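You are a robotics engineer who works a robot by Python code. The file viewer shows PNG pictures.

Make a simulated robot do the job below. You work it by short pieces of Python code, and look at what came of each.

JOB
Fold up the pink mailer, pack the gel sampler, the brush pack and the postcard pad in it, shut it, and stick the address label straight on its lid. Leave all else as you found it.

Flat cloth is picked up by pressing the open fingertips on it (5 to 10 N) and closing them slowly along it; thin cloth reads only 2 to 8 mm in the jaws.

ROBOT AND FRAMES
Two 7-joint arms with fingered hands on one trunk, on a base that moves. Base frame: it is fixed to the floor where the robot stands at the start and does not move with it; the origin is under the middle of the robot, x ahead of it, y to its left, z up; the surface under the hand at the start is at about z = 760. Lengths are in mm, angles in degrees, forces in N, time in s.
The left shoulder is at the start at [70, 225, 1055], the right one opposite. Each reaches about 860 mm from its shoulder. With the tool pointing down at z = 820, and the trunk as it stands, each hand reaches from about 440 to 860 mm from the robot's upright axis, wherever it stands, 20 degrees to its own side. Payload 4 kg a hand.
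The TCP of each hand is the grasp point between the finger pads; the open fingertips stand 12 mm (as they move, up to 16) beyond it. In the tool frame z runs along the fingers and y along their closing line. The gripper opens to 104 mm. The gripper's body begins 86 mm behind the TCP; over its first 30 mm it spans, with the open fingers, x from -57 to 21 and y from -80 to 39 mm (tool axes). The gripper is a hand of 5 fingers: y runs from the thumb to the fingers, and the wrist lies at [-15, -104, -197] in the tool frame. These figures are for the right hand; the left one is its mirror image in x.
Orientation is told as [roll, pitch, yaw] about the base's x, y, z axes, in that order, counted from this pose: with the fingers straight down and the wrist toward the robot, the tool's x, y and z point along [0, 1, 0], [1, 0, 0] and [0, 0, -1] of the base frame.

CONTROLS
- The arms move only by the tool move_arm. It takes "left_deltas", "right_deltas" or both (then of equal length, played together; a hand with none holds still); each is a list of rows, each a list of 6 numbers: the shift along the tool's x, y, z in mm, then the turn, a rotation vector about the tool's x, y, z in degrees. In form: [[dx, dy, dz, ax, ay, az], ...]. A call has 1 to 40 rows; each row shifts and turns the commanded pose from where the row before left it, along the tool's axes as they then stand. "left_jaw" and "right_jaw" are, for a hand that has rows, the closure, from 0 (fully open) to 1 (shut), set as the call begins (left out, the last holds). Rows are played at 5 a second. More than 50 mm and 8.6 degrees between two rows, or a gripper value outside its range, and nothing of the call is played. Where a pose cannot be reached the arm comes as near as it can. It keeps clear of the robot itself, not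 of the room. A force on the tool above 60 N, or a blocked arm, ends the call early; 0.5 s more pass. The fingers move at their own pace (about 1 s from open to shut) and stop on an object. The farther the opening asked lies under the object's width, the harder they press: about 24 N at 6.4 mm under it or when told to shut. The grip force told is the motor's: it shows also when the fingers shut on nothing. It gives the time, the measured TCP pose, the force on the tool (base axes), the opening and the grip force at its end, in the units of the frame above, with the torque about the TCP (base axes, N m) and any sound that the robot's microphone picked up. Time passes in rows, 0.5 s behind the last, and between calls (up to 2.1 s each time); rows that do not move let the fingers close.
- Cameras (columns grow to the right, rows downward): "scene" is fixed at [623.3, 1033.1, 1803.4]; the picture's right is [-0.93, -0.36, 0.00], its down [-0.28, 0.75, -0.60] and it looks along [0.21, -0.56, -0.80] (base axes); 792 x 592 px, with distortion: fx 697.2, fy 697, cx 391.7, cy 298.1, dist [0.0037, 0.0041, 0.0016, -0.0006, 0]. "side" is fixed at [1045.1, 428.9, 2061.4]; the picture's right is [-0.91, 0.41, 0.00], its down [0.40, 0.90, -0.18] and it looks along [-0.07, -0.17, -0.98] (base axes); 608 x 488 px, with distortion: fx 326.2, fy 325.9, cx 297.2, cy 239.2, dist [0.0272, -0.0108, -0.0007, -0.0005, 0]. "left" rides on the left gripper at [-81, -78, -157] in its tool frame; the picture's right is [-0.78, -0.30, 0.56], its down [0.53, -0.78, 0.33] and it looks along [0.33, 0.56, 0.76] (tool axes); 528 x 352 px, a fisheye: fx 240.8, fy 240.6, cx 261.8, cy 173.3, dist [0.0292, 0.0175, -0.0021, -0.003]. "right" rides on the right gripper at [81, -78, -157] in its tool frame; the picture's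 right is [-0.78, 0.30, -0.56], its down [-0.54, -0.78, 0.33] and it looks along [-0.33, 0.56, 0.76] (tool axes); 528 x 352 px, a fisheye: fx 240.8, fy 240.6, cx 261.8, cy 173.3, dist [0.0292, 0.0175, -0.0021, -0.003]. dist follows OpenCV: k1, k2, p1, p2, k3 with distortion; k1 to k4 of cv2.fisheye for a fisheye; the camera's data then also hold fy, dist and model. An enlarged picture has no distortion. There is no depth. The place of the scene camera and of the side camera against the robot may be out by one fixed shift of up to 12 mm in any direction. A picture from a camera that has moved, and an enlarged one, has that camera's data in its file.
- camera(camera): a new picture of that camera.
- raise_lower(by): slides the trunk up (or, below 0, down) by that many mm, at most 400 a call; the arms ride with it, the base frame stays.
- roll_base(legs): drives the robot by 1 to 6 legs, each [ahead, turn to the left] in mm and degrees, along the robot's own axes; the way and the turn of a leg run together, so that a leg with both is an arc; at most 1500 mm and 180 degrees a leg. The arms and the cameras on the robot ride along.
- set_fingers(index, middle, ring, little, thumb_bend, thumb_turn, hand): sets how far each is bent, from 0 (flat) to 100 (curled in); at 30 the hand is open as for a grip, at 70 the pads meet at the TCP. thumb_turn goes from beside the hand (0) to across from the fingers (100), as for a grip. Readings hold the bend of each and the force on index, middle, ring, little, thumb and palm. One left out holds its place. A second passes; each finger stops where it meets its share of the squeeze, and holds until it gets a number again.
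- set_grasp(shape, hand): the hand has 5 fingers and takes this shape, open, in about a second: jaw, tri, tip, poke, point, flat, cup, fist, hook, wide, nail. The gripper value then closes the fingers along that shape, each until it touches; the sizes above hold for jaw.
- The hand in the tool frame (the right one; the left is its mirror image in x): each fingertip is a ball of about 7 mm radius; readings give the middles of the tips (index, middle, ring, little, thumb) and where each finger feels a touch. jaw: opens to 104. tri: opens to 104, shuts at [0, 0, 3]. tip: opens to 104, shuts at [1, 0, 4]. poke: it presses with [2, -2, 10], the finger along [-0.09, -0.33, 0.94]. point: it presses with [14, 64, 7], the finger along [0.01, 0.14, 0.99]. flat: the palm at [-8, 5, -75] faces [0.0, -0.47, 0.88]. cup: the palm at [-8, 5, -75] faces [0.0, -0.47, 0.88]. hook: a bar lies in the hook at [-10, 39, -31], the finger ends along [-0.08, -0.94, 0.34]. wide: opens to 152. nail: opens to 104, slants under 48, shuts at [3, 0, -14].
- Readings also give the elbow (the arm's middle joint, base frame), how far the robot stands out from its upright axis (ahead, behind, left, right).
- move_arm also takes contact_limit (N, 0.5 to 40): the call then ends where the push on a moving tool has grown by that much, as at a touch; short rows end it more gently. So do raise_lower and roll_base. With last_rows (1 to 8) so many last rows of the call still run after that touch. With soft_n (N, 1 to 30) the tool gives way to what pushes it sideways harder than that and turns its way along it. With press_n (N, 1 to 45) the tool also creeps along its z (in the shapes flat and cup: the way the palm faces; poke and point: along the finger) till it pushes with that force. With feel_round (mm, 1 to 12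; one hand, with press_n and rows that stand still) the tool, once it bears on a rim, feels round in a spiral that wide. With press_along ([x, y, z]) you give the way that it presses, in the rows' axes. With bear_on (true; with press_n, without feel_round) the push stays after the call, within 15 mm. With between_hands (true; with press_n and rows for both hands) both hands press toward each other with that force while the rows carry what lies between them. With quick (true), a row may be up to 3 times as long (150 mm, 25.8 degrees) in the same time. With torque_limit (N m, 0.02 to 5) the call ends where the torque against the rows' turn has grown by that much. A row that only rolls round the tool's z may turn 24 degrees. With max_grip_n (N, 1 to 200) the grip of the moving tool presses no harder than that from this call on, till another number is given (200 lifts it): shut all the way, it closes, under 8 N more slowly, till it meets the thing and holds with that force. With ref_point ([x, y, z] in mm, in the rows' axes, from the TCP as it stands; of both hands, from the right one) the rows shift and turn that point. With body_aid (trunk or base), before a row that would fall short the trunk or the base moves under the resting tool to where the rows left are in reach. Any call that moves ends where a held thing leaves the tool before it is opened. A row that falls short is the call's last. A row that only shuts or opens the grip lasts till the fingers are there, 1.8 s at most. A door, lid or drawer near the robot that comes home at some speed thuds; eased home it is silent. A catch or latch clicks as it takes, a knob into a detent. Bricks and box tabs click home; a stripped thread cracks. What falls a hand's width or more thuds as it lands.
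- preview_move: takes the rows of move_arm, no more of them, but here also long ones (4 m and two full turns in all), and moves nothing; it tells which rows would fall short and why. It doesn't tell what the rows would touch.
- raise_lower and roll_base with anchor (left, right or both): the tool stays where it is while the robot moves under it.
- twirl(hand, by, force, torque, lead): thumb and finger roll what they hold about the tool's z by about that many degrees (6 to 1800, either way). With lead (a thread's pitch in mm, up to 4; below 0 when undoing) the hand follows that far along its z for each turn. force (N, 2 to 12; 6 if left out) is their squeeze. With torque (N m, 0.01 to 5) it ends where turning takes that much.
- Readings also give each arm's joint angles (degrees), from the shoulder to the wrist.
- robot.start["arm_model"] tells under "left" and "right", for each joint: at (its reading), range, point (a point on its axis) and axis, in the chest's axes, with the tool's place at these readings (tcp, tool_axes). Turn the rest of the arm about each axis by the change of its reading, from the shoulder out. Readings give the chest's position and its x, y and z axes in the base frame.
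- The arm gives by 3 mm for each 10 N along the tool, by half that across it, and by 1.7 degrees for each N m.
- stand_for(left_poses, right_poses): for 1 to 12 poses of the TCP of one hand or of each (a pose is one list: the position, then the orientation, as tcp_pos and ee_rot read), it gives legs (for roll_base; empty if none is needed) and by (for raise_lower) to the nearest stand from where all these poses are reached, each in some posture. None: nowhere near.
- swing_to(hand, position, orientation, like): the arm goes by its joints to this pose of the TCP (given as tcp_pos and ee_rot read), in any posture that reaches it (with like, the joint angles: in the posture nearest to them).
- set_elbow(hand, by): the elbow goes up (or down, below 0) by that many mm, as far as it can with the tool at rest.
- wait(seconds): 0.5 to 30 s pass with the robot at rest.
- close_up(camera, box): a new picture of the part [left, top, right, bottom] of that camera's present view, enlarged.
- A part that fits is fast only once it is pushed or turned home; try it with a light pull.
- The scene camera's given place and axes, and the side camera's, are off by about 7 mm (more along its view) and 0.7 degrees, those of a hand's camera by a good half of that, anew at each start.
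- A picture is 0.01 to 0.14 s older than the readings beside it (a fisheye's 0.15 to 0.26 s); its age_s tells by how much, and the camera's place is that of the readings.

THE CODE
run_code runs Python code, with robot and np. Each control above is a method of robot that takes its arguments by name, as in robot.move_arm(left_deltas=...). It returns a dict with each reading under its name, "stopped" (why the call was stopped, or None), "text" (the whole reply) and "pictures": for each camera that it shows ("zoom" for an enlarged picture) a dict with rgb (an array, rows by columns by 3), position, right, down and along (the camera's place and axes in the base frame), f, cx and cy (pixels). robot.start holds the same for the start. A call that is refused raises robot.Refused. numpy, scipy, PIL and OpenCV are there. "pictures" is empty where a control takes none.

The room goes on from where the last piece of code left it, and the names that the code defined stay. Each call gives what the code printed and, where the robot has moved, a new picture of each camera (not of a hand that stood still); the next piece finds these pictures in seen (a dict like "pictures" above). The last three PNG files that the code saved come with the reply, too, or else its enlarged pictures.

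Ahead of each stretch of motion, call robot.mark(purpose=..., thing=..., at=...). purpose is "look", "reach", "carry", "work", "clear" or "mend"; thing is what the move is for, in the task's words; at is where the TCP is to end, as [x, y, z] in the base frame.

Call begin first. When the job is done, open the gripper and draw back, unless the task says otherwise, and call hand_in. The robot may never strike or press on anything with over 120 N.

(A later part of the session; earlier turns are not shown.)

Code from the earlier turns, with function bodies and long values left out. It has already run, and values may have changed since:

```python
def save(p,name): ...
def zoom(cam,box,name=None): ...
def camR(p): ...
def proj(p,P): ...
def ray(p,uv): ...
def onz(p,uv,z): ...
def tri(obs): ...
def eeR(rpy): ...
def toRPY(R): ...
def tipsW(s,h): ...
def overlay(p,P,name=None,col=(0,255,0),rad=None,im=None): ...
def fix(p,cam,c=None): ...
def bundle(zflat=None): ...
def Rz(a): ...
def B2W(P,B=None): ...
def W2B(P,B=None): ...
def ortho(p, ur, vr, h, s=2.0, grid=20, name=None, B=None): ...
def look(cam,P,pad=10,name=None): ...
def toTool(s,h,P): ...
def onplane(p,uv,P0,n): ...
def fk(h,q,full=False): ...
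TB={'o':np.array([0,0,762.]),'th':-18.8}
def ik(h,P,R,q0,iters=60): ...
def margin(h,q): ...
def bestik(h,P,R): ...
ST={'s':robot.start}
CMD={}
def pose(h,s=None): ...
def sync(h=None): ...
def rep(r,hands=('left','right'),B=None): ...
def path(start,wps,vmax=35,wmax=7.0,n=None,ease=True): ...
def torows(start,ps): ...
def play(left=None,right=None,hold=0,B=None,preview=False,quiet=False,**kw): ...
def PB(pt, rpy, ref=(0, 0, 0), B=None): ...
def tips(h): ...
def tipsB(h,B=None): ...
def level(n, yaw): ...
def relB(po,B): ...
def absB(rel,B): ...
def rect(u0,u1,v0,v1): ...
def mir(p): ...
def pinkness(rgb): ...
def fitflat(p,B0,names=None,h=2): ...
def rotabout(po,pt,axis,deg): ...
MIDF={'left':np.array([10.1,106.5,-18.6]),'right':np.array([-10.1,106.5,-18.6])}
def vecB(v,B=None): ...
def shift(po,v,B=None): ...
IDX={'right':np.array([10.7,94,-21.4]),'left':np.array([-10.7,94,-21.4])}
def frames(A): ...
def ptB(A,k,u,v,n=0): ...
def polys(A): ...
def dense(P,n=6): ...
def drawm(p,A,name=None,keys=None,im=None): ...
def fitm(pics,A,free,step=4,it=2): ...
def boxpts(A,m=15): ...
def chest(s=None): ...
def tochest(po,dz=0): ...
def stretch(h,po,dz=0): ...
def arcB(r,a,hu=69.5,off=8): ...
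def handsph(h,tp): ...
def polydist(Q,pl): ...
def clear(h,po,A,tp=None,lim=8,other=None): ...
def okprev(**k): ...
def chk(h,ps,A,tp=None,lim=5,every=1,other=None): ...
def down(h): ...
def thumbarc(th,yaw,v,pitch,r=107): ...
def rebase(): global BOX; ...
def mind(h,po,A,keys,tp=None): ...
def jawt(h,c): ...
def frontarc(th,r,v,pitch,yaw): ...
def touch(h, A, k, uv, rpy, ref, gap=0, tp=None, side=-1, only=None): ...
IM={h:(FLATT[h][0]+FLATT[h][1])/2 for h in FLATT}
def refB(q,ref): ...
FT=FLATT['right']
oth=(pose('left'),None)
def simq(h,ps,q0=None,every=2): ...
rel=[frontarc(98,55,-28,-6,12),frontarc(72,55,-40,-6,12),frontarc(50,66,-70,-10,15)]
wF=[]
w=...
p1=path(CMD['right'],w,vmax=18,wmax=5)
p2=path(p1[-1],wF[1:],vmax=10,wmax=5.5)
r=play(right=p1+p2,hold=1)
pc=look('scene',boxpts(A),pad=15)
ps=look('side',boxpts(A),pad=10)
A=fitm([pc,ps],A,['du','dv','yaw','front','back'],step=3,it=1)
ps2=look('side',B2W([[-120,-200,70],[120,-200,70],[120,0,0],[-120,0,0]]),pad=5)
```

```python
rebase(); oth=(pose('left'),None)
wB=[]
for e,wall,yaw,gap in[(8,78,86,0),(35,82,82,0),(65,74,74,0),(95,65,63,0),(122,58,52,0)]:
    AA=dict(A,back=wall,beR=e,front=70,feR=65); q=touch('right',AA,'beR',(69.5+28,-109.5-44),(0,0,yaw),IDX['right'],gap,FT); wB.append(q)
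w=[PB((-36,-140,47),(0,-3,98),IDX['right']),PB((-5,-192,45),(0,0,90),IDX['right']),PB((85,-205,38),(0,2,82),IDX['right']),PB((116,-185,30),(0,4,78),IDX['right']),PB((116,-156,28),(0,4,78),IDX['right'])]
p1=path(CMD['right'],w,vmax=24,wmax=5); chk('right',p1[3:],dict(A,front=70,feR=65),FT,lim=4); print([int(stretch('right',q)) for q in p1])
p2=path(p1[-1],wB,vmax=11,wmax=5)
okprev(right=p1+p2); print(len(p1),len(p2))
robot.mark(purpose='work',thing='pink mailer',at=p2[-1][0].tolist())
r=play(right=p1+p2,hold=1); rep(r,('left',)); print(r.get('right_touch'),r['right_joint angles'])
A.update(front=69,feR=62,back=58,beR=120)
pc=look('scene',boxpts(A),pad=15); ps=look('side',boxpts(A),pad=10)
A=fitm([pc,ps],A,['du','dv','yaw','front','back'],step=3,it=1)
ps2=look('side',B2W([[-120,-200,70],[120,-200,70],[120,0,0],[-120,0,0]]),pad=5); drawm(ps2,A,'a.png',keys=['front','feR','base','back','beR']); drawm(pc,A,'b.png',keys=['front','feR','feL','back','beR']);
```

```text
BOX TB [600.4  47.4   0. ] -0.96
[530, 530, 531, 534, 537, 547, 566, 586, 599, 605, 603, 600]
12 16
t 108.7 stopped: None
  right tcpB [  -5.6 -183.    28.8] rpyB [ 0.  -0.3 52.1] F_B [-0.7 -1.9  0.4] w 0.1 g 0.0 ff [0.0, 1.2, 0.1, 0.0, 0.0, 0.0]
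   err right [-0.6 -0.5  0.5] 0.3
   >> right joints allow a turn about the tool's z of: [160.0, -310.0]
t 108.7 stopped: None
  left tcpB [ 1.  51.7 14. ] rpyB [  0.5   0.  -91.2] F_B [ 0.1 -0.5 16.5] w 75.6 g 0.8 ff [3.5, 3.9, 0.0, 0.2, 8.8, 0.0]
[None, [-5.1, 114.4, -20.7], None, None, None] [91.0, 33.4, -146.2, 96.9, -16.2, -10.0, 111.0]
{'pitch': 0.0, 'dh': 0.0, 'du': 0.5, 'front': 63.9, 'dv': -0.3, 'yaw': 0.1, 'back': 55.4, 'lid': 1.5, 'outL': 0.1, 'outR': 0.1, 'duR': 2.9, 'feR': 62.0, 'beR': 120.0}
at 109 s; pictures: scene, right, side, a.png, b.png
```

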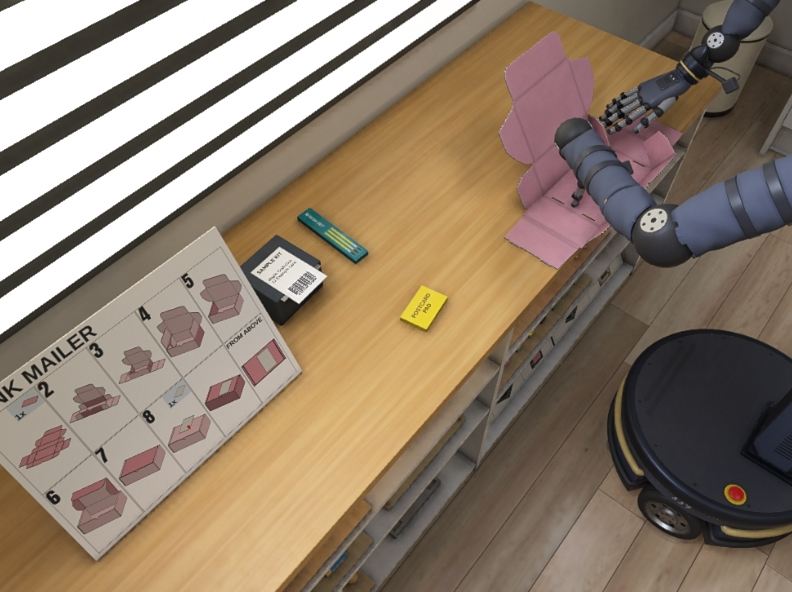

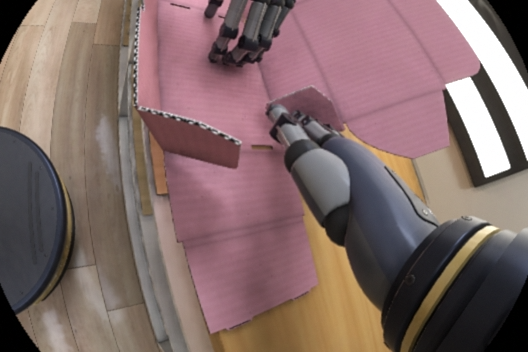

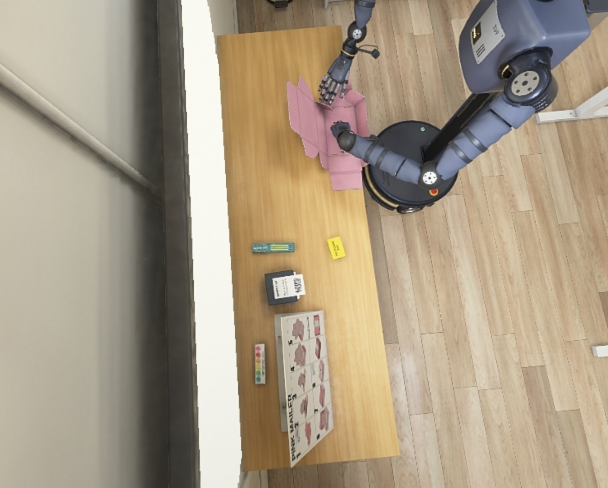

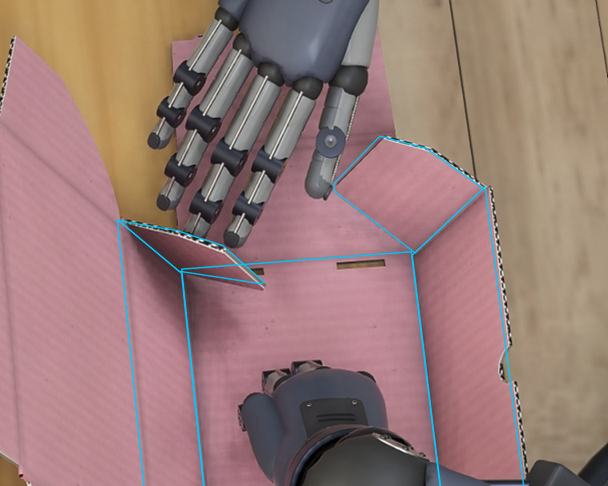

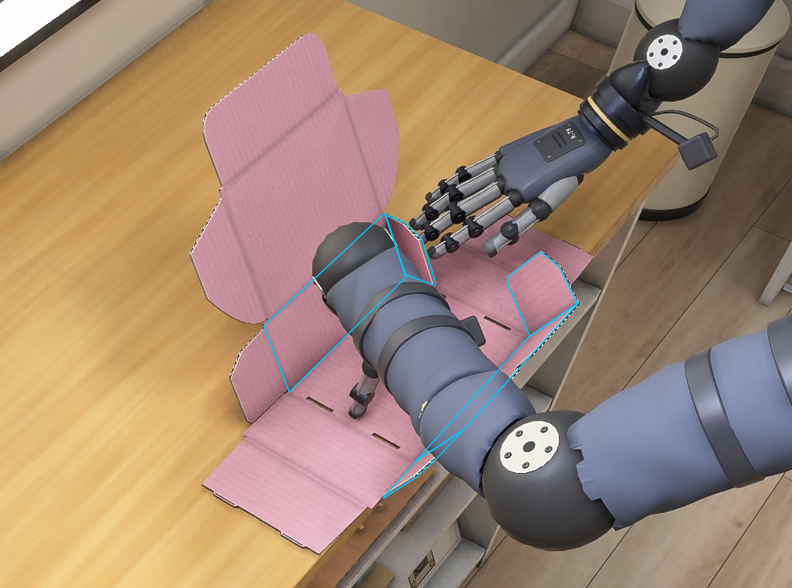

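```python
rebase(); A.update(front=63,back=62,feR=62,beR=62); oth=(pose('left'),None)
def edgeU(v): return 541.3-W2B(B2W([0,v,0]),TB)[0]
print(edgeU(-170))
MR=MIDF['right']
e0=edgeU(-170)
under=PB((e0-12,-170,-24),(0,-38,14),MR)
w=[PB((30,-150,62),(0,-2,50),IDX['right']),PB((-30,-200,75),(0,-12,40),MR),PB((-100,-190,35),(0,-28,22),MR),PB((-92,-172,-18),(0,-37,15),MR),under]
p1=path(CMD['right'],w,vmax=26,wmax=6); chk('right',p1[2:],A,FT,lim=4,other=oth)
wS=[]
for ph,u,r_,pt,yaw in[(0,e0-12,58,-38,14),(12,e0-11,58,-38,14),(25,-54,58,-37,20),(40,-44,60,-33,35),(55,-34,61,-26,52),(70,-24,62,-18,70),(85,-15,62,-10,84)]:
    ee=min(90,62+max(0,ph-30)*0.55); AA=dict(A,outR=ph,feR=ee,beR=ee); q=touch('right',AA,'outR',(u,-112-r_),(0,pt,yaw),MR,0,FT); wS.append(q)
    print(ph,refB(q,MR),clear('right',q,AA,FT,lim=6,other=oth),int(stretch('right',q)))
p2=path(p1[-1],wS,vmax=9,wmax=5)
simq('right',p1+p2,every=4)
print(len(p1),len(p2),robot.preview_move(right_deltas=torows(CMD['right'],p1+p2))['text'])
```

```text
BOX TB [600.9  47.1   0. ] -0.82
-57.192889482379655
0 [ -69.2 -170.    -8.5] {'middleT/outR': 2, 'middleM/outR': 5, 'ringT/spR': 5, 'ringT/inR': 5, 'middleT/table': 5} 497
12 [ -68.2 -170.6    4.3] {'middleT/outR': 1, 'middleM/outR': 4, 'middleT/table': 5} 485
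25 [ -54. -169.   16.] {'middleM/outR': 0, 'indexT/outR': 1, 'middleT/outR': 2, 'middleM/spR': 4} 474
40 [ -44. -166.   30.] {'indexT/outR': 1, 'indexM/outR': 3, 'middleM/outR': 5, 'middleT/outR': 5, 'middleM/spR': 6} 460
55 [ -34.  -155.2   45.2] {'indexT/outR': 1, 'middleT/outR': 2, 'indexM/outR': 4, 'middleM/outR': 5, 'indexM/spR': 5, 'middleM/spR': 6} 456
70 [ -24.  -142.1   56. ] {'middleT/outR': 1} 476
85 [ -15.  -126.9   61.9] {'middleT/outR': 1} 499
0 True [92, 35, -146, 97, -17, -9, 111]
4 True [84, 57, -140, 111, -29, -18, 107]
8 True [53, 64, -128, 117, -58, -47, 121]
12 True [30, 41, -122, 93, -66, -77, 133]
16 True [28, 34, -119, 82, -65, -78, 138]
20 True [32, 38, -120, 90, -65, -76, 134]
24 True [45, 47, -127, 95, -74, -59, 140]
28 True [61, 53, -134, 97, -90, -39, 154]
32 False [79, 48, -147, 95, -107, -29, 172]
36 False [86, 45, -147, 98, -113, -16, 172]
38 False [88, 44, -147, 99, -114, -12, 172]
16 23 every row is in reach
right fingertips at the last pose, as now bent (base frame): [[502.0, -264.0, 826.0], [526.0, -262.0, 825.0], [543.0, -282.0, 826.0], [553.0, -313.0, 834.0], [459.0, -290.0, 842.0]]
at 109 s; pictures: scene, side
```

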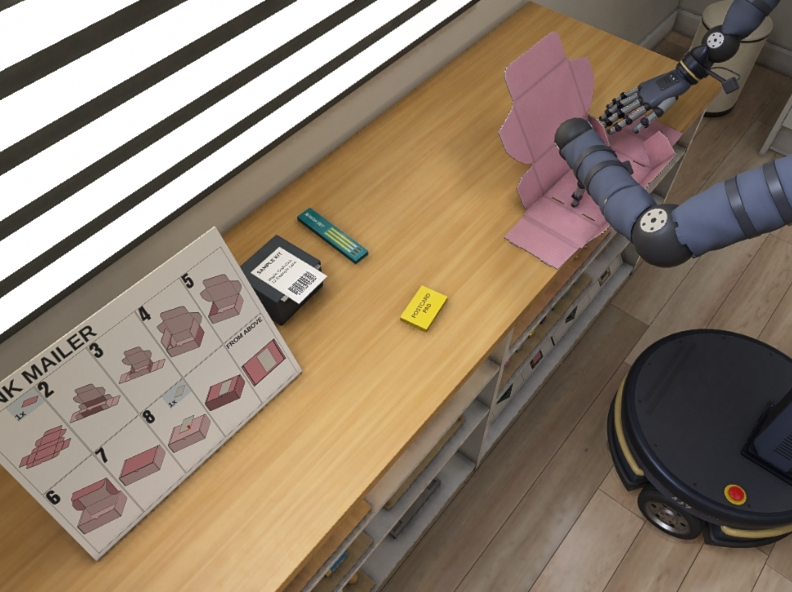

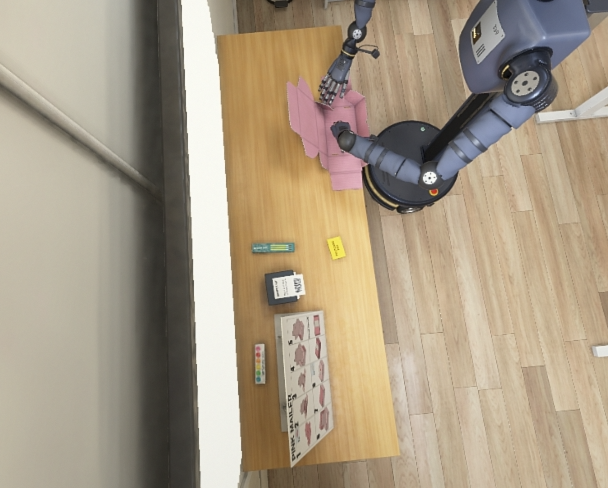

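```python
print(W2B(ST['s']['right_elbow'],TB))
robot.mark(purpose='reach',thing='pink mailer',at=under[0].tolist())
r=robot.set_elbow(hand='right',by=-300); rep(r,('right',)); print(r['right_joint angles'],W2B(r['right_elbow'],TB),r['text'].split('\n')[-1])
sync('right')
p1=path(CMD['right'],w,vmax=26,wmax=6); p2=path(p1[-1],wS,vmax=9,wmax=5)
simq('right',p1+p2,every=4)
okprev(right=p1+p2)
r=play(right=p1); print(tipsB('right',TB),r['right_joint angles'])
pc=look('scene',boxpts(A),pad=15); ps=look('side',boxpts(A),pad=10)
A=fitm([pc,ps],A,['du','dv','yaw','front','back'],step=3,it=1)
ps2=look('side',B2W([[-120,-270,0],[120,-200,70],[120,-60,0],[-120,-60,0]]),pad=5); im=drawm(ps2,A,keys=['front','feR','base','back','beR','outR']); overlay(ps2,tipsW(r,'right'),'a.png',rad=7,im=im)
zoom('right',[200,50,380,170],'b.png');
```

```text
[ 453.1 -378.5  479.7]
t 111.4 stopped: None
  right tcpB [  -6.6 -182.5   28.4] rpyB [ 0.  -0.3 51.9] F_B [-0.3 -0.7  0.1] w 0.1 g 0.1 ff [0.0, 1.3, 0.0, 0.0, 0.1, 0.0]
[46.6, 48.3, -80.4, 96.5, 58.0, -33.5, 0.3] [ 344.6 -439.9  336.1] chest axes: [[0.9473, -0.3204, 0.0015], [0.3204, 0.9473, 0.0004], [-0.0016, 0.0001, 1.0]]
0 True [47, 50, -80, 97, 59, -33, -1]
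4 True [30, 65, -72, 111, 39, -21, 17]
8 True [-27, 51, -27, 117, -19, -14, 50]
12 True [-36, 3, -2, 92, -41, 19, 36]
16 True [-29, -5, 3, 81, -40, 27, 29]
20 True [-31, 0, -2, 89, -41, 20, 35]
24 True [-24, 26, -17, 94, -41, 13, 53]
28 True [-5, 50, -40, 96, -41, 13, 71]
32 True [22, 58, -64, 92, -50, 24, 87]
36 True [39, 54, -73, 86, -61, 39, 97]
38 True [43, 52, -75, 84, -64, 44, 98]
t 115.9 stopped: None
  right tcpB [-141.  -177.3 -103.2] rpyB [  0.2 -38.   13.8] F_B [-0.3 -0.4 -0.2] w 0.1 g 0.0 ff [0.0, 0.1, 0.0, 0.1, 0.1, 0.0]
   err right [1.  0.4 1. ] 0.2
   >> right joints allow a turn about the tool's z of: [10.0, -90.0]
[[ 514.1 -103.   -29.9]
 [ 530.7 -121.5  -20.1]
 [ 524.7 -147.2  -24.5]
 [ 505.6 -174.   -28.9]
 [ 464.   -85.1  -30.7]] [-28.4, -2.0, -0.7, 80.1, -29.8, 25.3, 21.9]
{'pitch': 0.0, 'dh': 0.0, 'du': -1.5, 'front': 68.2, 'dv': 0.8, 'yaw': -0.2, 'back': 50.5, 'lid': 1.5, 'outL': 0.1, 'outR': 0.1, 'duR': 2.9, 'feR': 62.0, 'beR': 62.0}
at 116 s; pictures: scene, right, side, a.png, b.png
```

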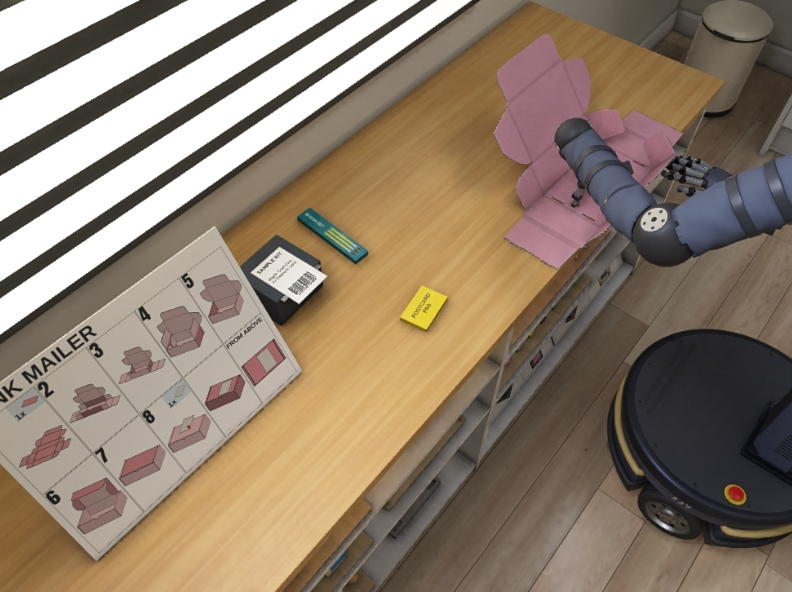

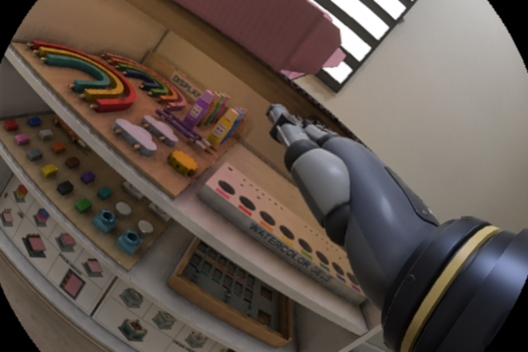

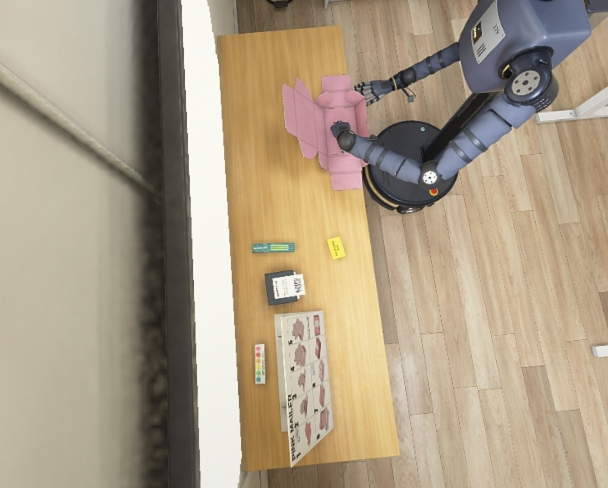

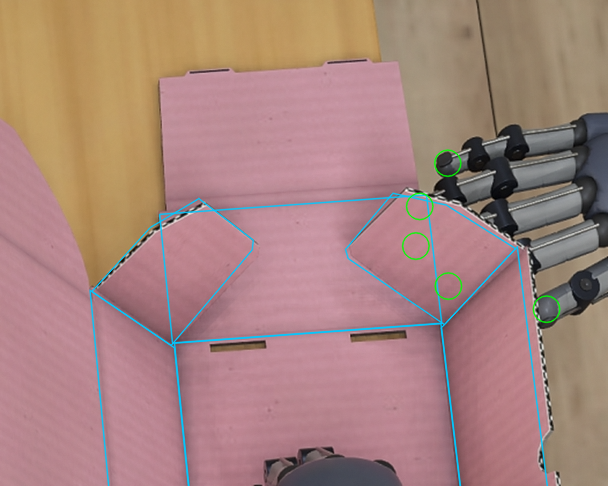

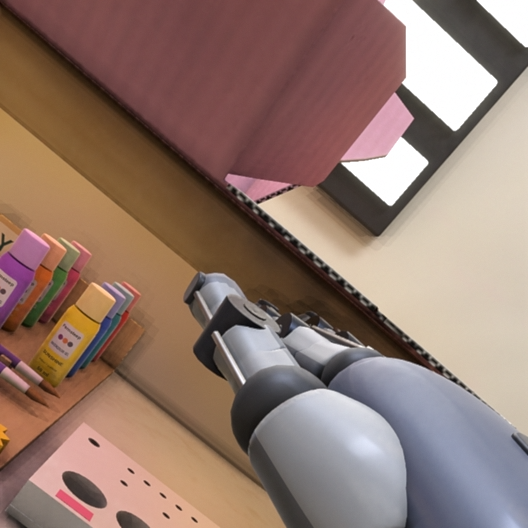

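```python
p2=path(CMD['right'],wS,vmax=8,wmax=5); okprev(right=p2); print(len(p2))
robot.mark(purpose='work',thing='pink mailer',at=p2[-1][0].tolist())
r=play(right=p2,hold=2); rep(r,('left',)); print(r.get('right_touch'),r['right_joint angles'])
A.update(outR=85,feR=86,beR=86)
pc=look('scene',boxpts(A),pad=15); ps=look('side',boxpts(A),pad=10)
A=fitm([pc,ps],A,['du','dv','yaw','front','back','outR'],step=3,it=1)
ps2=look('side',B2W([[-120,-230,0],[120,-200,70],[120,-20,0],[-120,-20,0]]),pad=5); drawm(ps2,A,'a.png',keys=['front','feR','base','back','beR','outR','inR']); drawm(pc,A,'b.png')
save(seen['left'],'c.png'); save(robot.camera(camera='left')['pictures']['left'],'c.png')
```

```text
26
t 122.0 stopped: None
  right tcpB [ -36.  -228.    24.8] rpyB [ -0.1 -10.4  83.9] F_B [-0.1 -1.6 -0.2] w 0.1 g 0.1 ff [0.0, 1.6, 0.0, 0.0, 0.1, 0.0]
   left_mean force [2.0, -0.98, 15.27]
   right_mean force [-0.85, -1.52, 0.1]
   err right [-0.3 -1.1 -0.3] 0.4
   >> right joints allow a turn about the tool's z of: [30.0, -250.0]
t 122.0 stopped: None
  left tcpB [ 2.2 52.9 14.3] rpyB [  0.6   0.  -91. ] F_B [ 1.8 -1.1 15. ] w 76.7 g 0.6 ff [2.0, 5.4, 0.1, 0.0, 7.7, 0.1]
   left_mean force [2.0, -0.98, 15.27]
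   right_mean force [-0.85, -1.52, 0.1]
[None, [-7.6, 114.9, -18.3], None, None, None] [55.9, 53.4, -94.5, 84.4, -48.5, 36.7, 90.0]
{'pitch': 0.0, 'dh': 0.0, 'du': 10.1, 'front': 64.1, 'dv': 1.5, 'yaw': 5.8, 'back': 50.4, 'lid': 1.5, 'outL': 0.1, 'outR': 86.7, 'duR': 2.9, 'feR': 86.0, 'beR': 86.0}
at 122 s; pictures: scene, right, side, a.png, b.png, c.png
```

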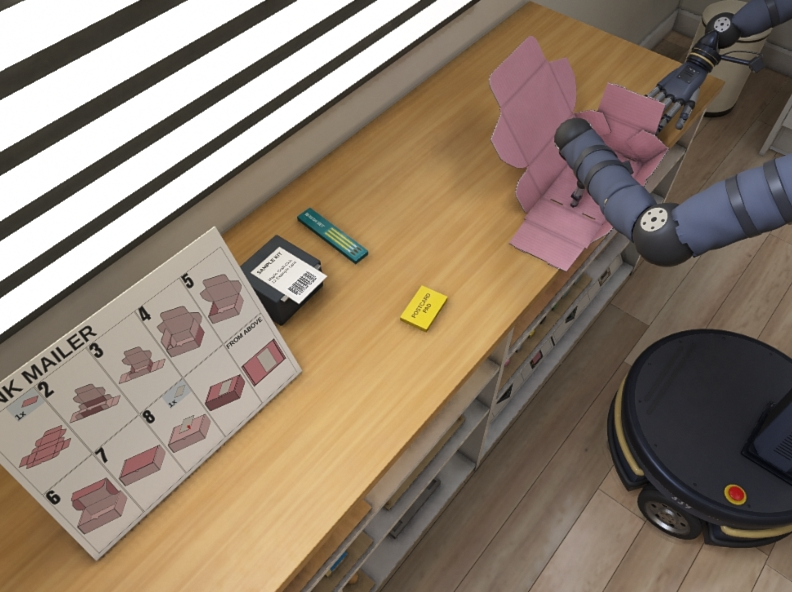

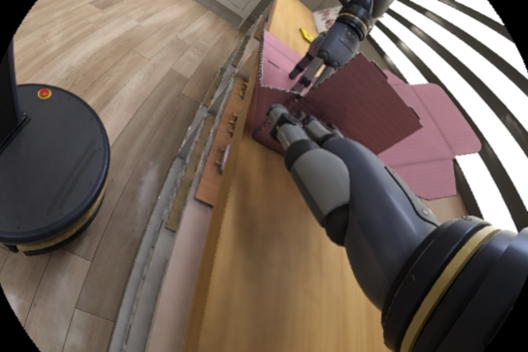

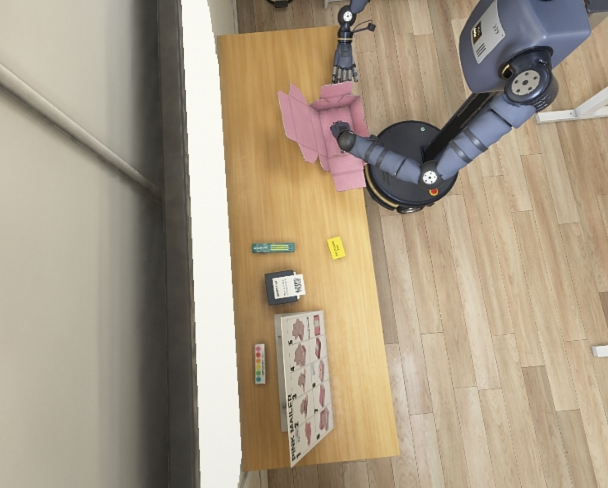

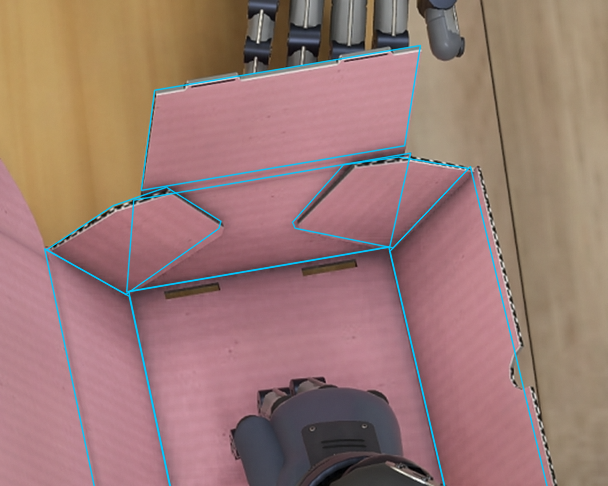

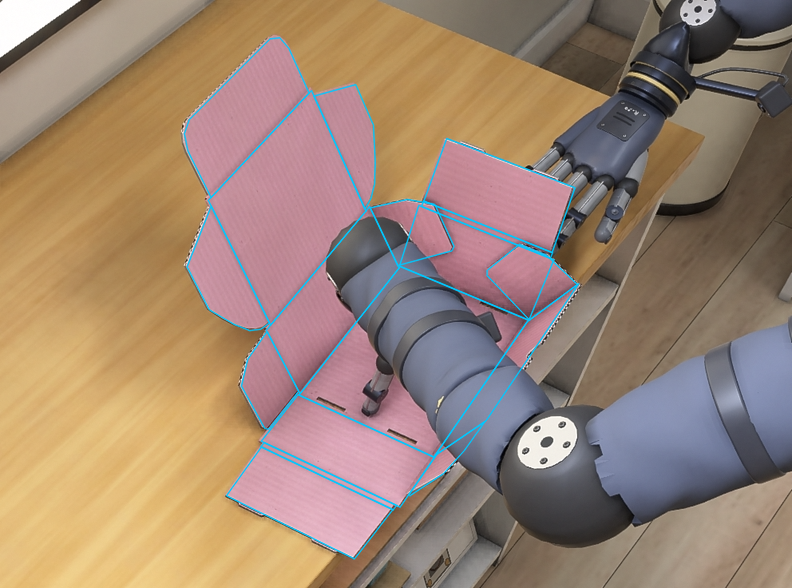

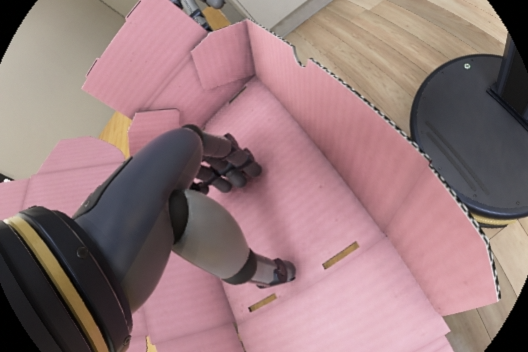

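```python
rebase(); oth=(pose('left'),None); print(tipsB('right'),tipsB('left'))
def sp(s,h,u=-2,pt=-6,yaw=90): return PB((u,-112+s,h),(0,pt,yaw),MR)
w=[sp(-16,95,-12,-8,85),sp(-12,128,-4),sp(12,131),sp(36,124),sp(52,108)]
pr=path(CMD['right'],w,vmax=10,wmax=4); okprev(right=pr); print(len(pr))
print(clear('right',pr[-1],dict(A,outR=105,spR=20,inR=20),FT,lim=6,other=oth))
robot.mark(purpose='work',thing='pink mailer',at=pr[-1][0].tolist())
r=play(right=pr,hold=2); rep(r,('left',)); print(r.get('right_touch'),r['right_joint angles'])
A.update(outR=103,spR=20,inR=20,feR=110,beR=110)
pc=look('scene',boxpts(A),pad=15); ps=look('side',boxpts(A),pad=10)
A=fitm([pc,ps],A,['du','dv','yaw','front','back'],step=3,it=1)
ps2=look('side',B2W([[-120,-190,0],[120,-170,70],[120,20,0],[-120,20,0]]),pad=5); drawm(ps2,A,'a.png',keys=['front','base','back','outR','inR']); 
pc2=look('scene',B2W([[-120,-130,0],[120,-130,150],[120,20,0],[-120,20,0],[-120,-130,150]]),pad=5); drawm(pc2,A,'b.png',keys=['front','base','back','outR','inR'])
zoom('right',[130,0,400,200],'c.png');
```

```text
BOX TB [611.   48.4   0. ] 4.99
[[ -61.2 -132.5   67.5]
 [ -37.5 -126.    63.9]
 [ -17.6 -141.7   66.3]
 [  -1.2 -169.7   74. ]
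 [ -99.1 -168.4   81.4]] [[-12.    8.3  10.1]
 [  4.    6.1  10.9]
 [ 18.8   2.2  14.7]
 [ 34.6  -0.1  28.3]
 [  3.2  97.1  11.6]]
19
{'middleT/inR': 0}
t 126.7 stopped: None
  right tcpB [ -12.4 -161.    79.2] rpyB [-0.  -6.6 90.1] F_B [-0.5 -0.9  2.6] w 0.1 g 0.2 ff [0.0, 2.6, 0.0, 0.0, 0.0, 0.1]
   left_mean force [1.56, -1.57, 14.58]
   right_mean force [-0.35, -0.65, 3.3]
   err right [-0.3  2.9  0.8] 0.6
   >> right joints allow a turn about the tool's z of: [30.0, -340.0]
t 126.7 stopped: None
  left tcpB [-2.7 52.  14.3] rpyB [  0.6   0.  -96.8] F_B [ 2.1 -0.8 14.6] w 76.7 g 0.6 ff [2.2, 5.2, 0.0, 0.0, 7.7, 0.0]
   left_mean force [1.56, -1.57, 14.58]
   right_mean force [-0.35, -0.65, 3.3]
[None, [-11.7, 108.9, -14.9], None, None, None] [67.7, 40.6, -96.5, 77.5, -54.7, 48.7, 98.3]
{'pitch': 0.0, 'dh': 0.0, 'du': 1.2, 'front': 59.2, 'dv': 0.6, 'yaw': 0.1, 'back': 51.6, 'lid': 1.5, 'outL': 0.1, 'outR': 103.0, 'duR': 2.9, 'feR': 110.0, 'beR': 110.0, 'spR': 20.0, 'inR': 20.0}
at 127 s; pictures: scene, right, side, a.png, b.png, c.png
```

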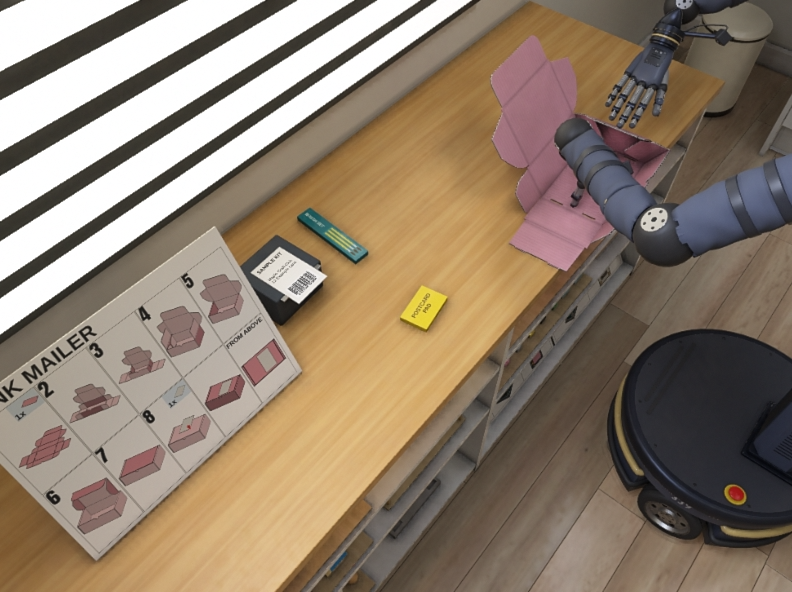

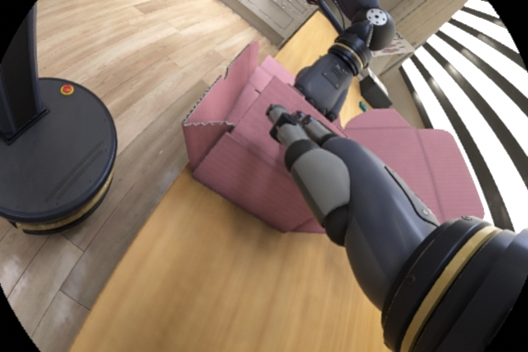

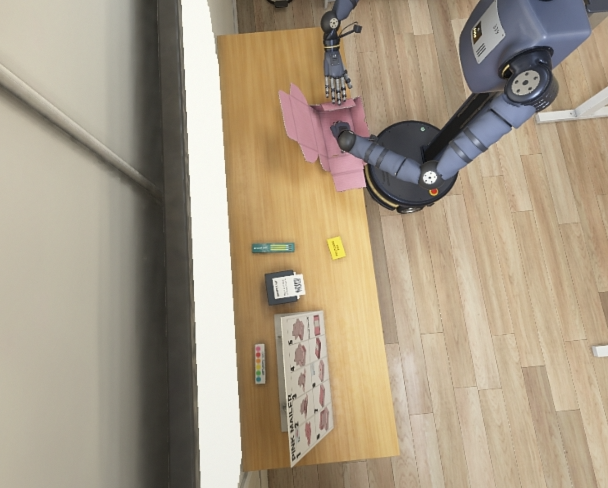

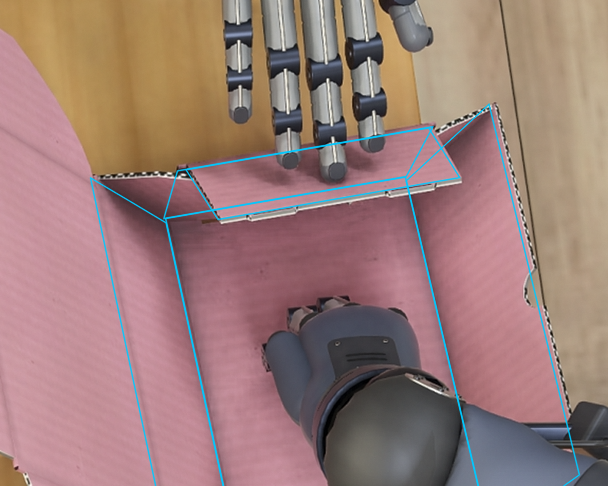

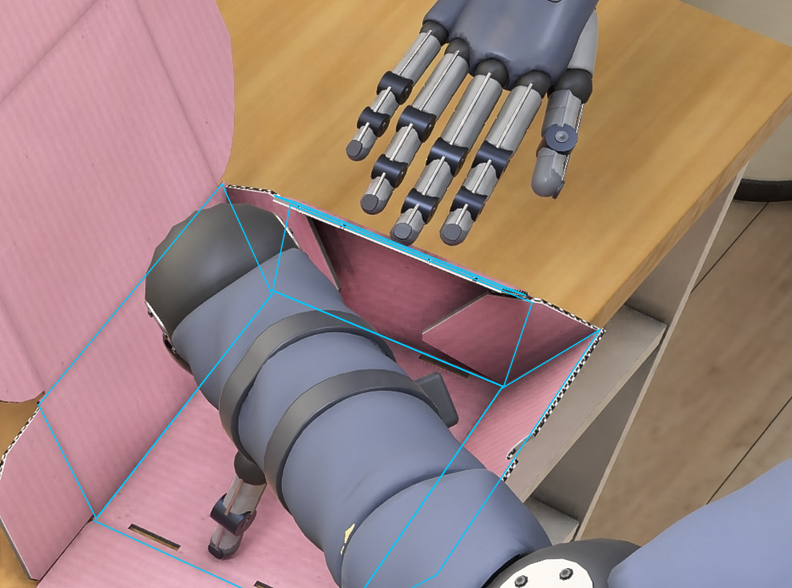

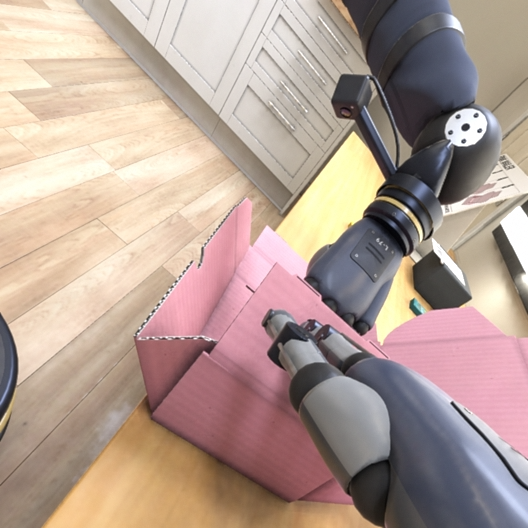

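```python
rebase()
pr=path(CMD['right'],[sp(36,128),sp(28,137,pt=-10)],vmax=10,wmax=4,ease=False)
robot.mark(purpose='work',thing='pink mailer',at=pr[-1][0].tolist())
play(right=pr,quiet=True)
r=robot.set_grasp(shape='jaw',hand='right'); rep(r); print(tips('right'),tipsB('right'))
A.update(outR=80,spR=15,inR=10,feR=85,beR=85)
pc=look('scene',boxpts(A),pad=15); ps=look('side',boxpts(A),pad=10)
A=fitm([pc,ps],A,['du','dv','yaw','front','back','outR','spR+inR'],step=4,it=1)
ps2=look('side',B2W([[-120,-230,0],[120,-210,70],[120,20,0],[-120,20,0]]),pad=5); drawm(ps2,A,'a.png',keys=['front','base','back','outR','inR']); 
pc2=look('scene',B2W([[-120,-180,0],[120,-180,150],[120,20,0],[-120,20,0],[-120,-180,150]]),pad=5); drawm(pc2,A,'b.png',keys=['front','base','back','outR','inR'])
```

```text
BOX TB [612.1  49.1   0. ] 5.14
   >> right joints allow a turn about the tool's z of: [40.0, -340.0]
t 129.1 stopped: None
  left tcpB [-3.8 51.4 14.3] rpyB [  0.6   0.  -96.9] F_B [ 1.2 -0.6 14.8] w 76.9 g 0.2 ff [2.1, 5.4, 0.0, 0.0, 7.4, 0.0]
  right tcpB [ -11.9 -183.8  101. ] rpyB [  0.1 -10.2  89.9] F_B [-0.5 -0.2  1.4] w 96.9 g 0.1 ff [2.3, 2.0, 0.3, 0.1, 0.1, 0.0]
[[  5.7  56.4   3.1]
 [-10.5  70.2   0.3]
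 [-28.4  62.8  -1.1]
 [-45.3  60.9 -21.8]
 [  8.  -53.7   3.7]] [[ -17.5 -127.7  107.9]
 [  -1.2 -114.7  113.1]
 [  16.7 -122.3  113.2]
 [  33.6 -127.8  133.2]
 [ -20.  -236.    87.9]]
{'pitch': 0.0, 'dh': 0.0, 'du': -0.4, 'front': 38.4, 'dv': -1.3, 'yaw': 0.1, 'back': 51.3, 'lid': 1.5, 'outL': 0.1, 'outR': 46.8, 'duR': 2.9, 'feR': 85.0, 'beR': 85.0, 'spR': 47.6, 'inR': 42.6}
at 130 s; pictures: scene, right, side, a.png, b.png
```

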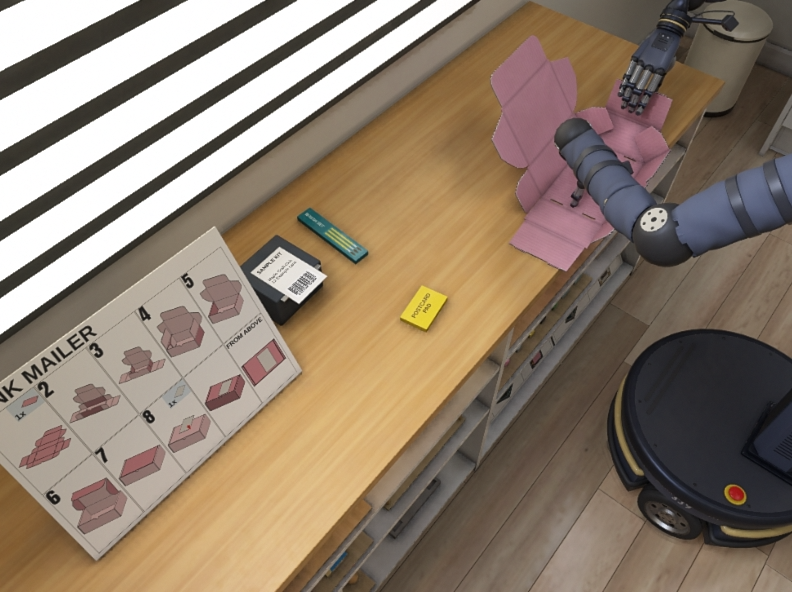

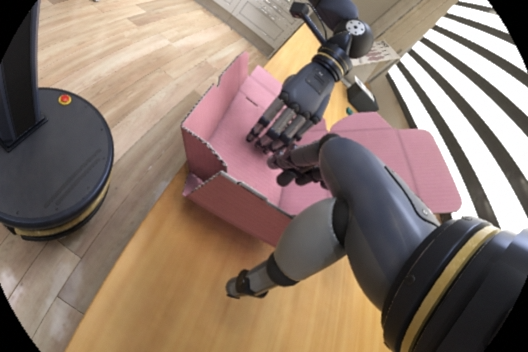

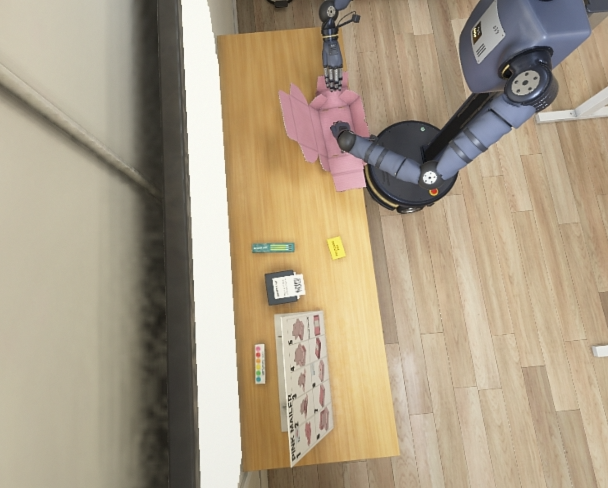

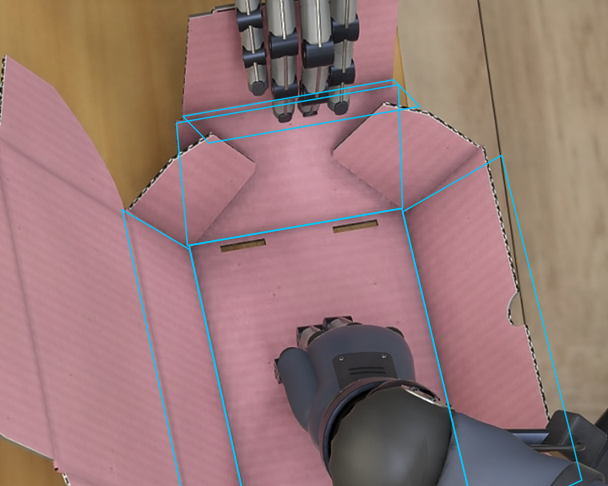

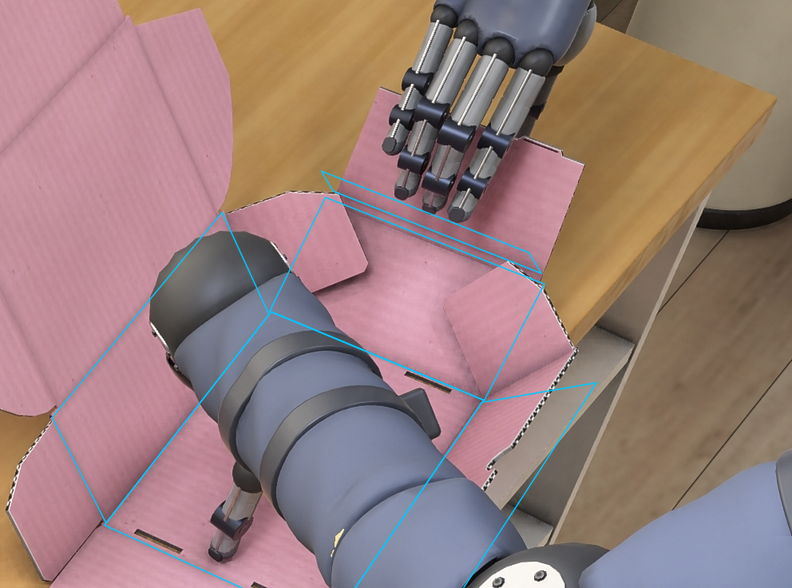

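```python
A.update(du=0,dv=0,yaw=0,front=61,back=51,outR=50,spR=10,inR=8,feR=62,beR=62)
pr_=fix(robot.camera(camera='right')['pictures']['right'],'right')
A=fitm([pc,ps,pc2,ps2],A,['outR','spR+inR'],step=4,it=1)
drawm(ps2,A,'a.png',keys=['front','base','back','outR','inR','feR','beR']); drawm(pc2,A,'b.png',keys=['front','base','back','outR','inR','feR','beR']); drawm(pr_,A,'c.png',keys=['front','outR','inR'])
print(polys(A)['inR'])
```

```text
{'pitch': 0.0, 'dh': 0.0, 'du': 0.0, 'front': 61.0, 'dv': 0.0, 'yaw': 0.0, 'back': 51.0, 'lid': 1.5, 'outL': 0.1, 'outR': 44.5, 'duR': 2.9, 'feR': 62.0, 'beR': 62.0, 'spR': 19.3, 'inR': 17.3}
[[ -65.5 -167.3   58.4]
 [  66.5 -167.3   58.4]
 [  64.  -178.2  128.5]
 [ -62.5 -178.2  128.5]]
at 130 s; pictures: a.png, b.png, c.png
```

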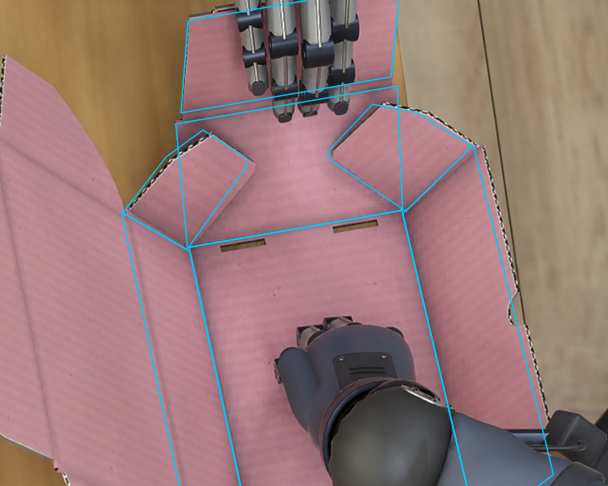

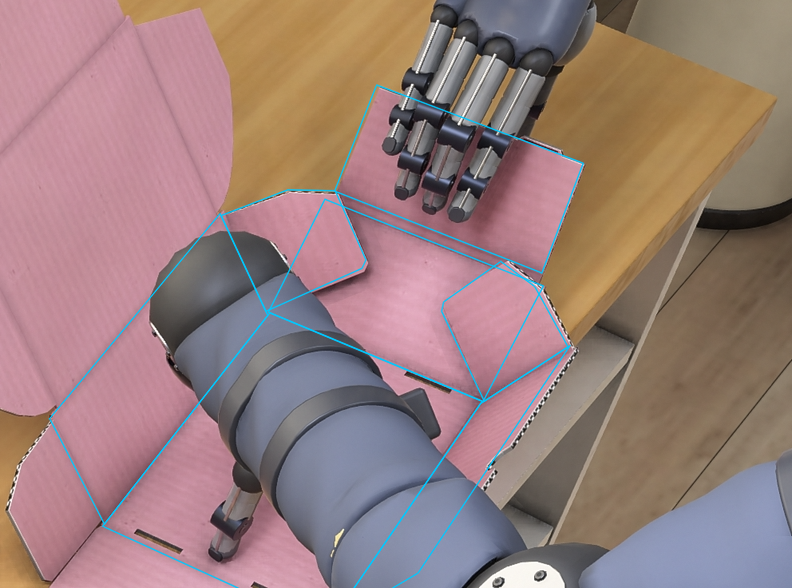

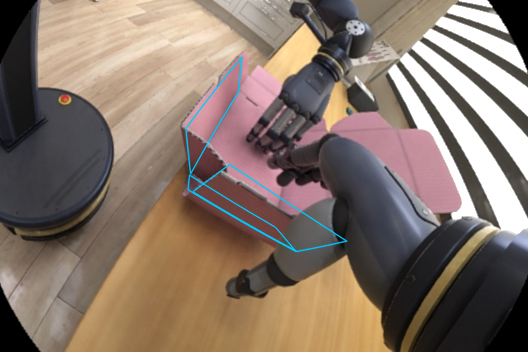

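```python
def JM(h,c): t=jawt(h,c); return (t[0]+t[1])/2
def sj(s,h,pt,c,u=0,hand='right'):
    sg=-1 if hand=='right' else 1
    return PB((u,sg*(112-s),h),(0,pt,-90*sg),JM(hand,c)*[0,1,1]+[-8*-sg,0,0])
sync('right'); c=0.43; JT_=jawt('right',c)
w1=[sj(-42,140,-14,c),sj(-62,154,-20,c),sj(-90,146,-28,c),sj(-90,114,-33,c)]
w2=[sj(-68,113,-33,c),sj(-19,118,-33,c),sj(22,120,-33,c),sj(43,106,-33,c),sj(52,87,-33,c)]
p1=path(CMD['right'],w1,vmax=18,wmax=5); p2=path(p1[-1],w2,vmax=11,wmax=5)
chk('right',p1,A,JT_,lim=3,other=oth); print(W2B(p2[-1][0]+JT_@p2[-1][1].T)); print(clear('right',p2[-1],dict(A,outR=90,spR=50,inR=40,feR=90,beR=90),JT_,lim=6,other=oth))
okprev(right=p1+p2); print(len(p1),len(p2))
robot.mark(purpose='work',thing='pink mailer',at=p2[-1][0].tolist())
r=play(right=p1+p2,hold=2,right_jaw=c); rep(r,('left',)); print(r.get('right_touch'),tipsB('right'))
A.update(outR=92,spR=48,inR=40,feR=95,beR=95)
def two(name1='a.png',name2='b.png',keys=('front','base','back','outR','spR','inR'),sg=-1):
    global ps2,pc2
    ps2=look('side',B2W([[-120,190*sg,0],[120,170*sg,70],[120,-20*sg,0],[-120,-20*sg,0]]),pad=5); drawm(ps2,A,name1,keys=keys)
    pc2=look('scene',B2W([[-120,140*sg,0],[120,140*sg,130],[120,-20*sg,0],[-120,-20*sg,0],[-120,140*sg,130],[120,140*sg,0]]),pad=5); drawm(pc2,A,name2,keys=keys)
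two(); zoom('right',[130,50,400,280],'c.png');
```

```text
[[ -14.   -60.2   87.2]
 [   3.   -59.8   86.8]
 [  19.6  -61.2   90.7]
 [  34.6  -70.6  103.6]
 [  -8.  -123.    47.6]]
{'middleT/inR': 0, 'indexT/inR': 1, 'thumbT/outR': 2, 'ringT/inR': 4}
9 17
t 135.8 stopped: None
  right tcpB [ -7.1 -93.5  74.8] rpyB [ -0.3 -33.5  90.6] F_B [-0.4  1.3  7.1] w 59.6 g 0.0 ff [0.2, 6.9, 0.1, 0.0, 0.1, 0.0]
   left_mean force [1.87, -2.38, 16.16]
   right_mean force [-0.33, 1.54, 7.39]
   err right [0.9 0.8 2.2] 0.7
   >> right joints allow a turn about the tool's z of: [260.0, -360.0]
t 135.8 stopped: None
  left tcpB [-4.  51.7 14.3] rpyB [  0.7   0.  -96.9] F_B [ 2.1 -1.8 16.6] w 77.0 g 0.7 ff [2.1, 5.4, 0.0, 0.0, 9.0, 0.1]
   left_mean force [1.87, -2.38, 16.16]
   right_mean force [-0.33, 1.54, 7.39]
[None, [-10.8, 39.5, 11.9], None, None, None] [[ -13.8  -61.3   91.6]
 [   3.7  -59.3   92.9]
 [  20.5  -63.2   95.8]
 [  36.4  -66.4  106.2]
 [  -6.3 -122.9   50.9]]
at 136 s; pictures: scene, right, side, a.png, b.png, c.png
```

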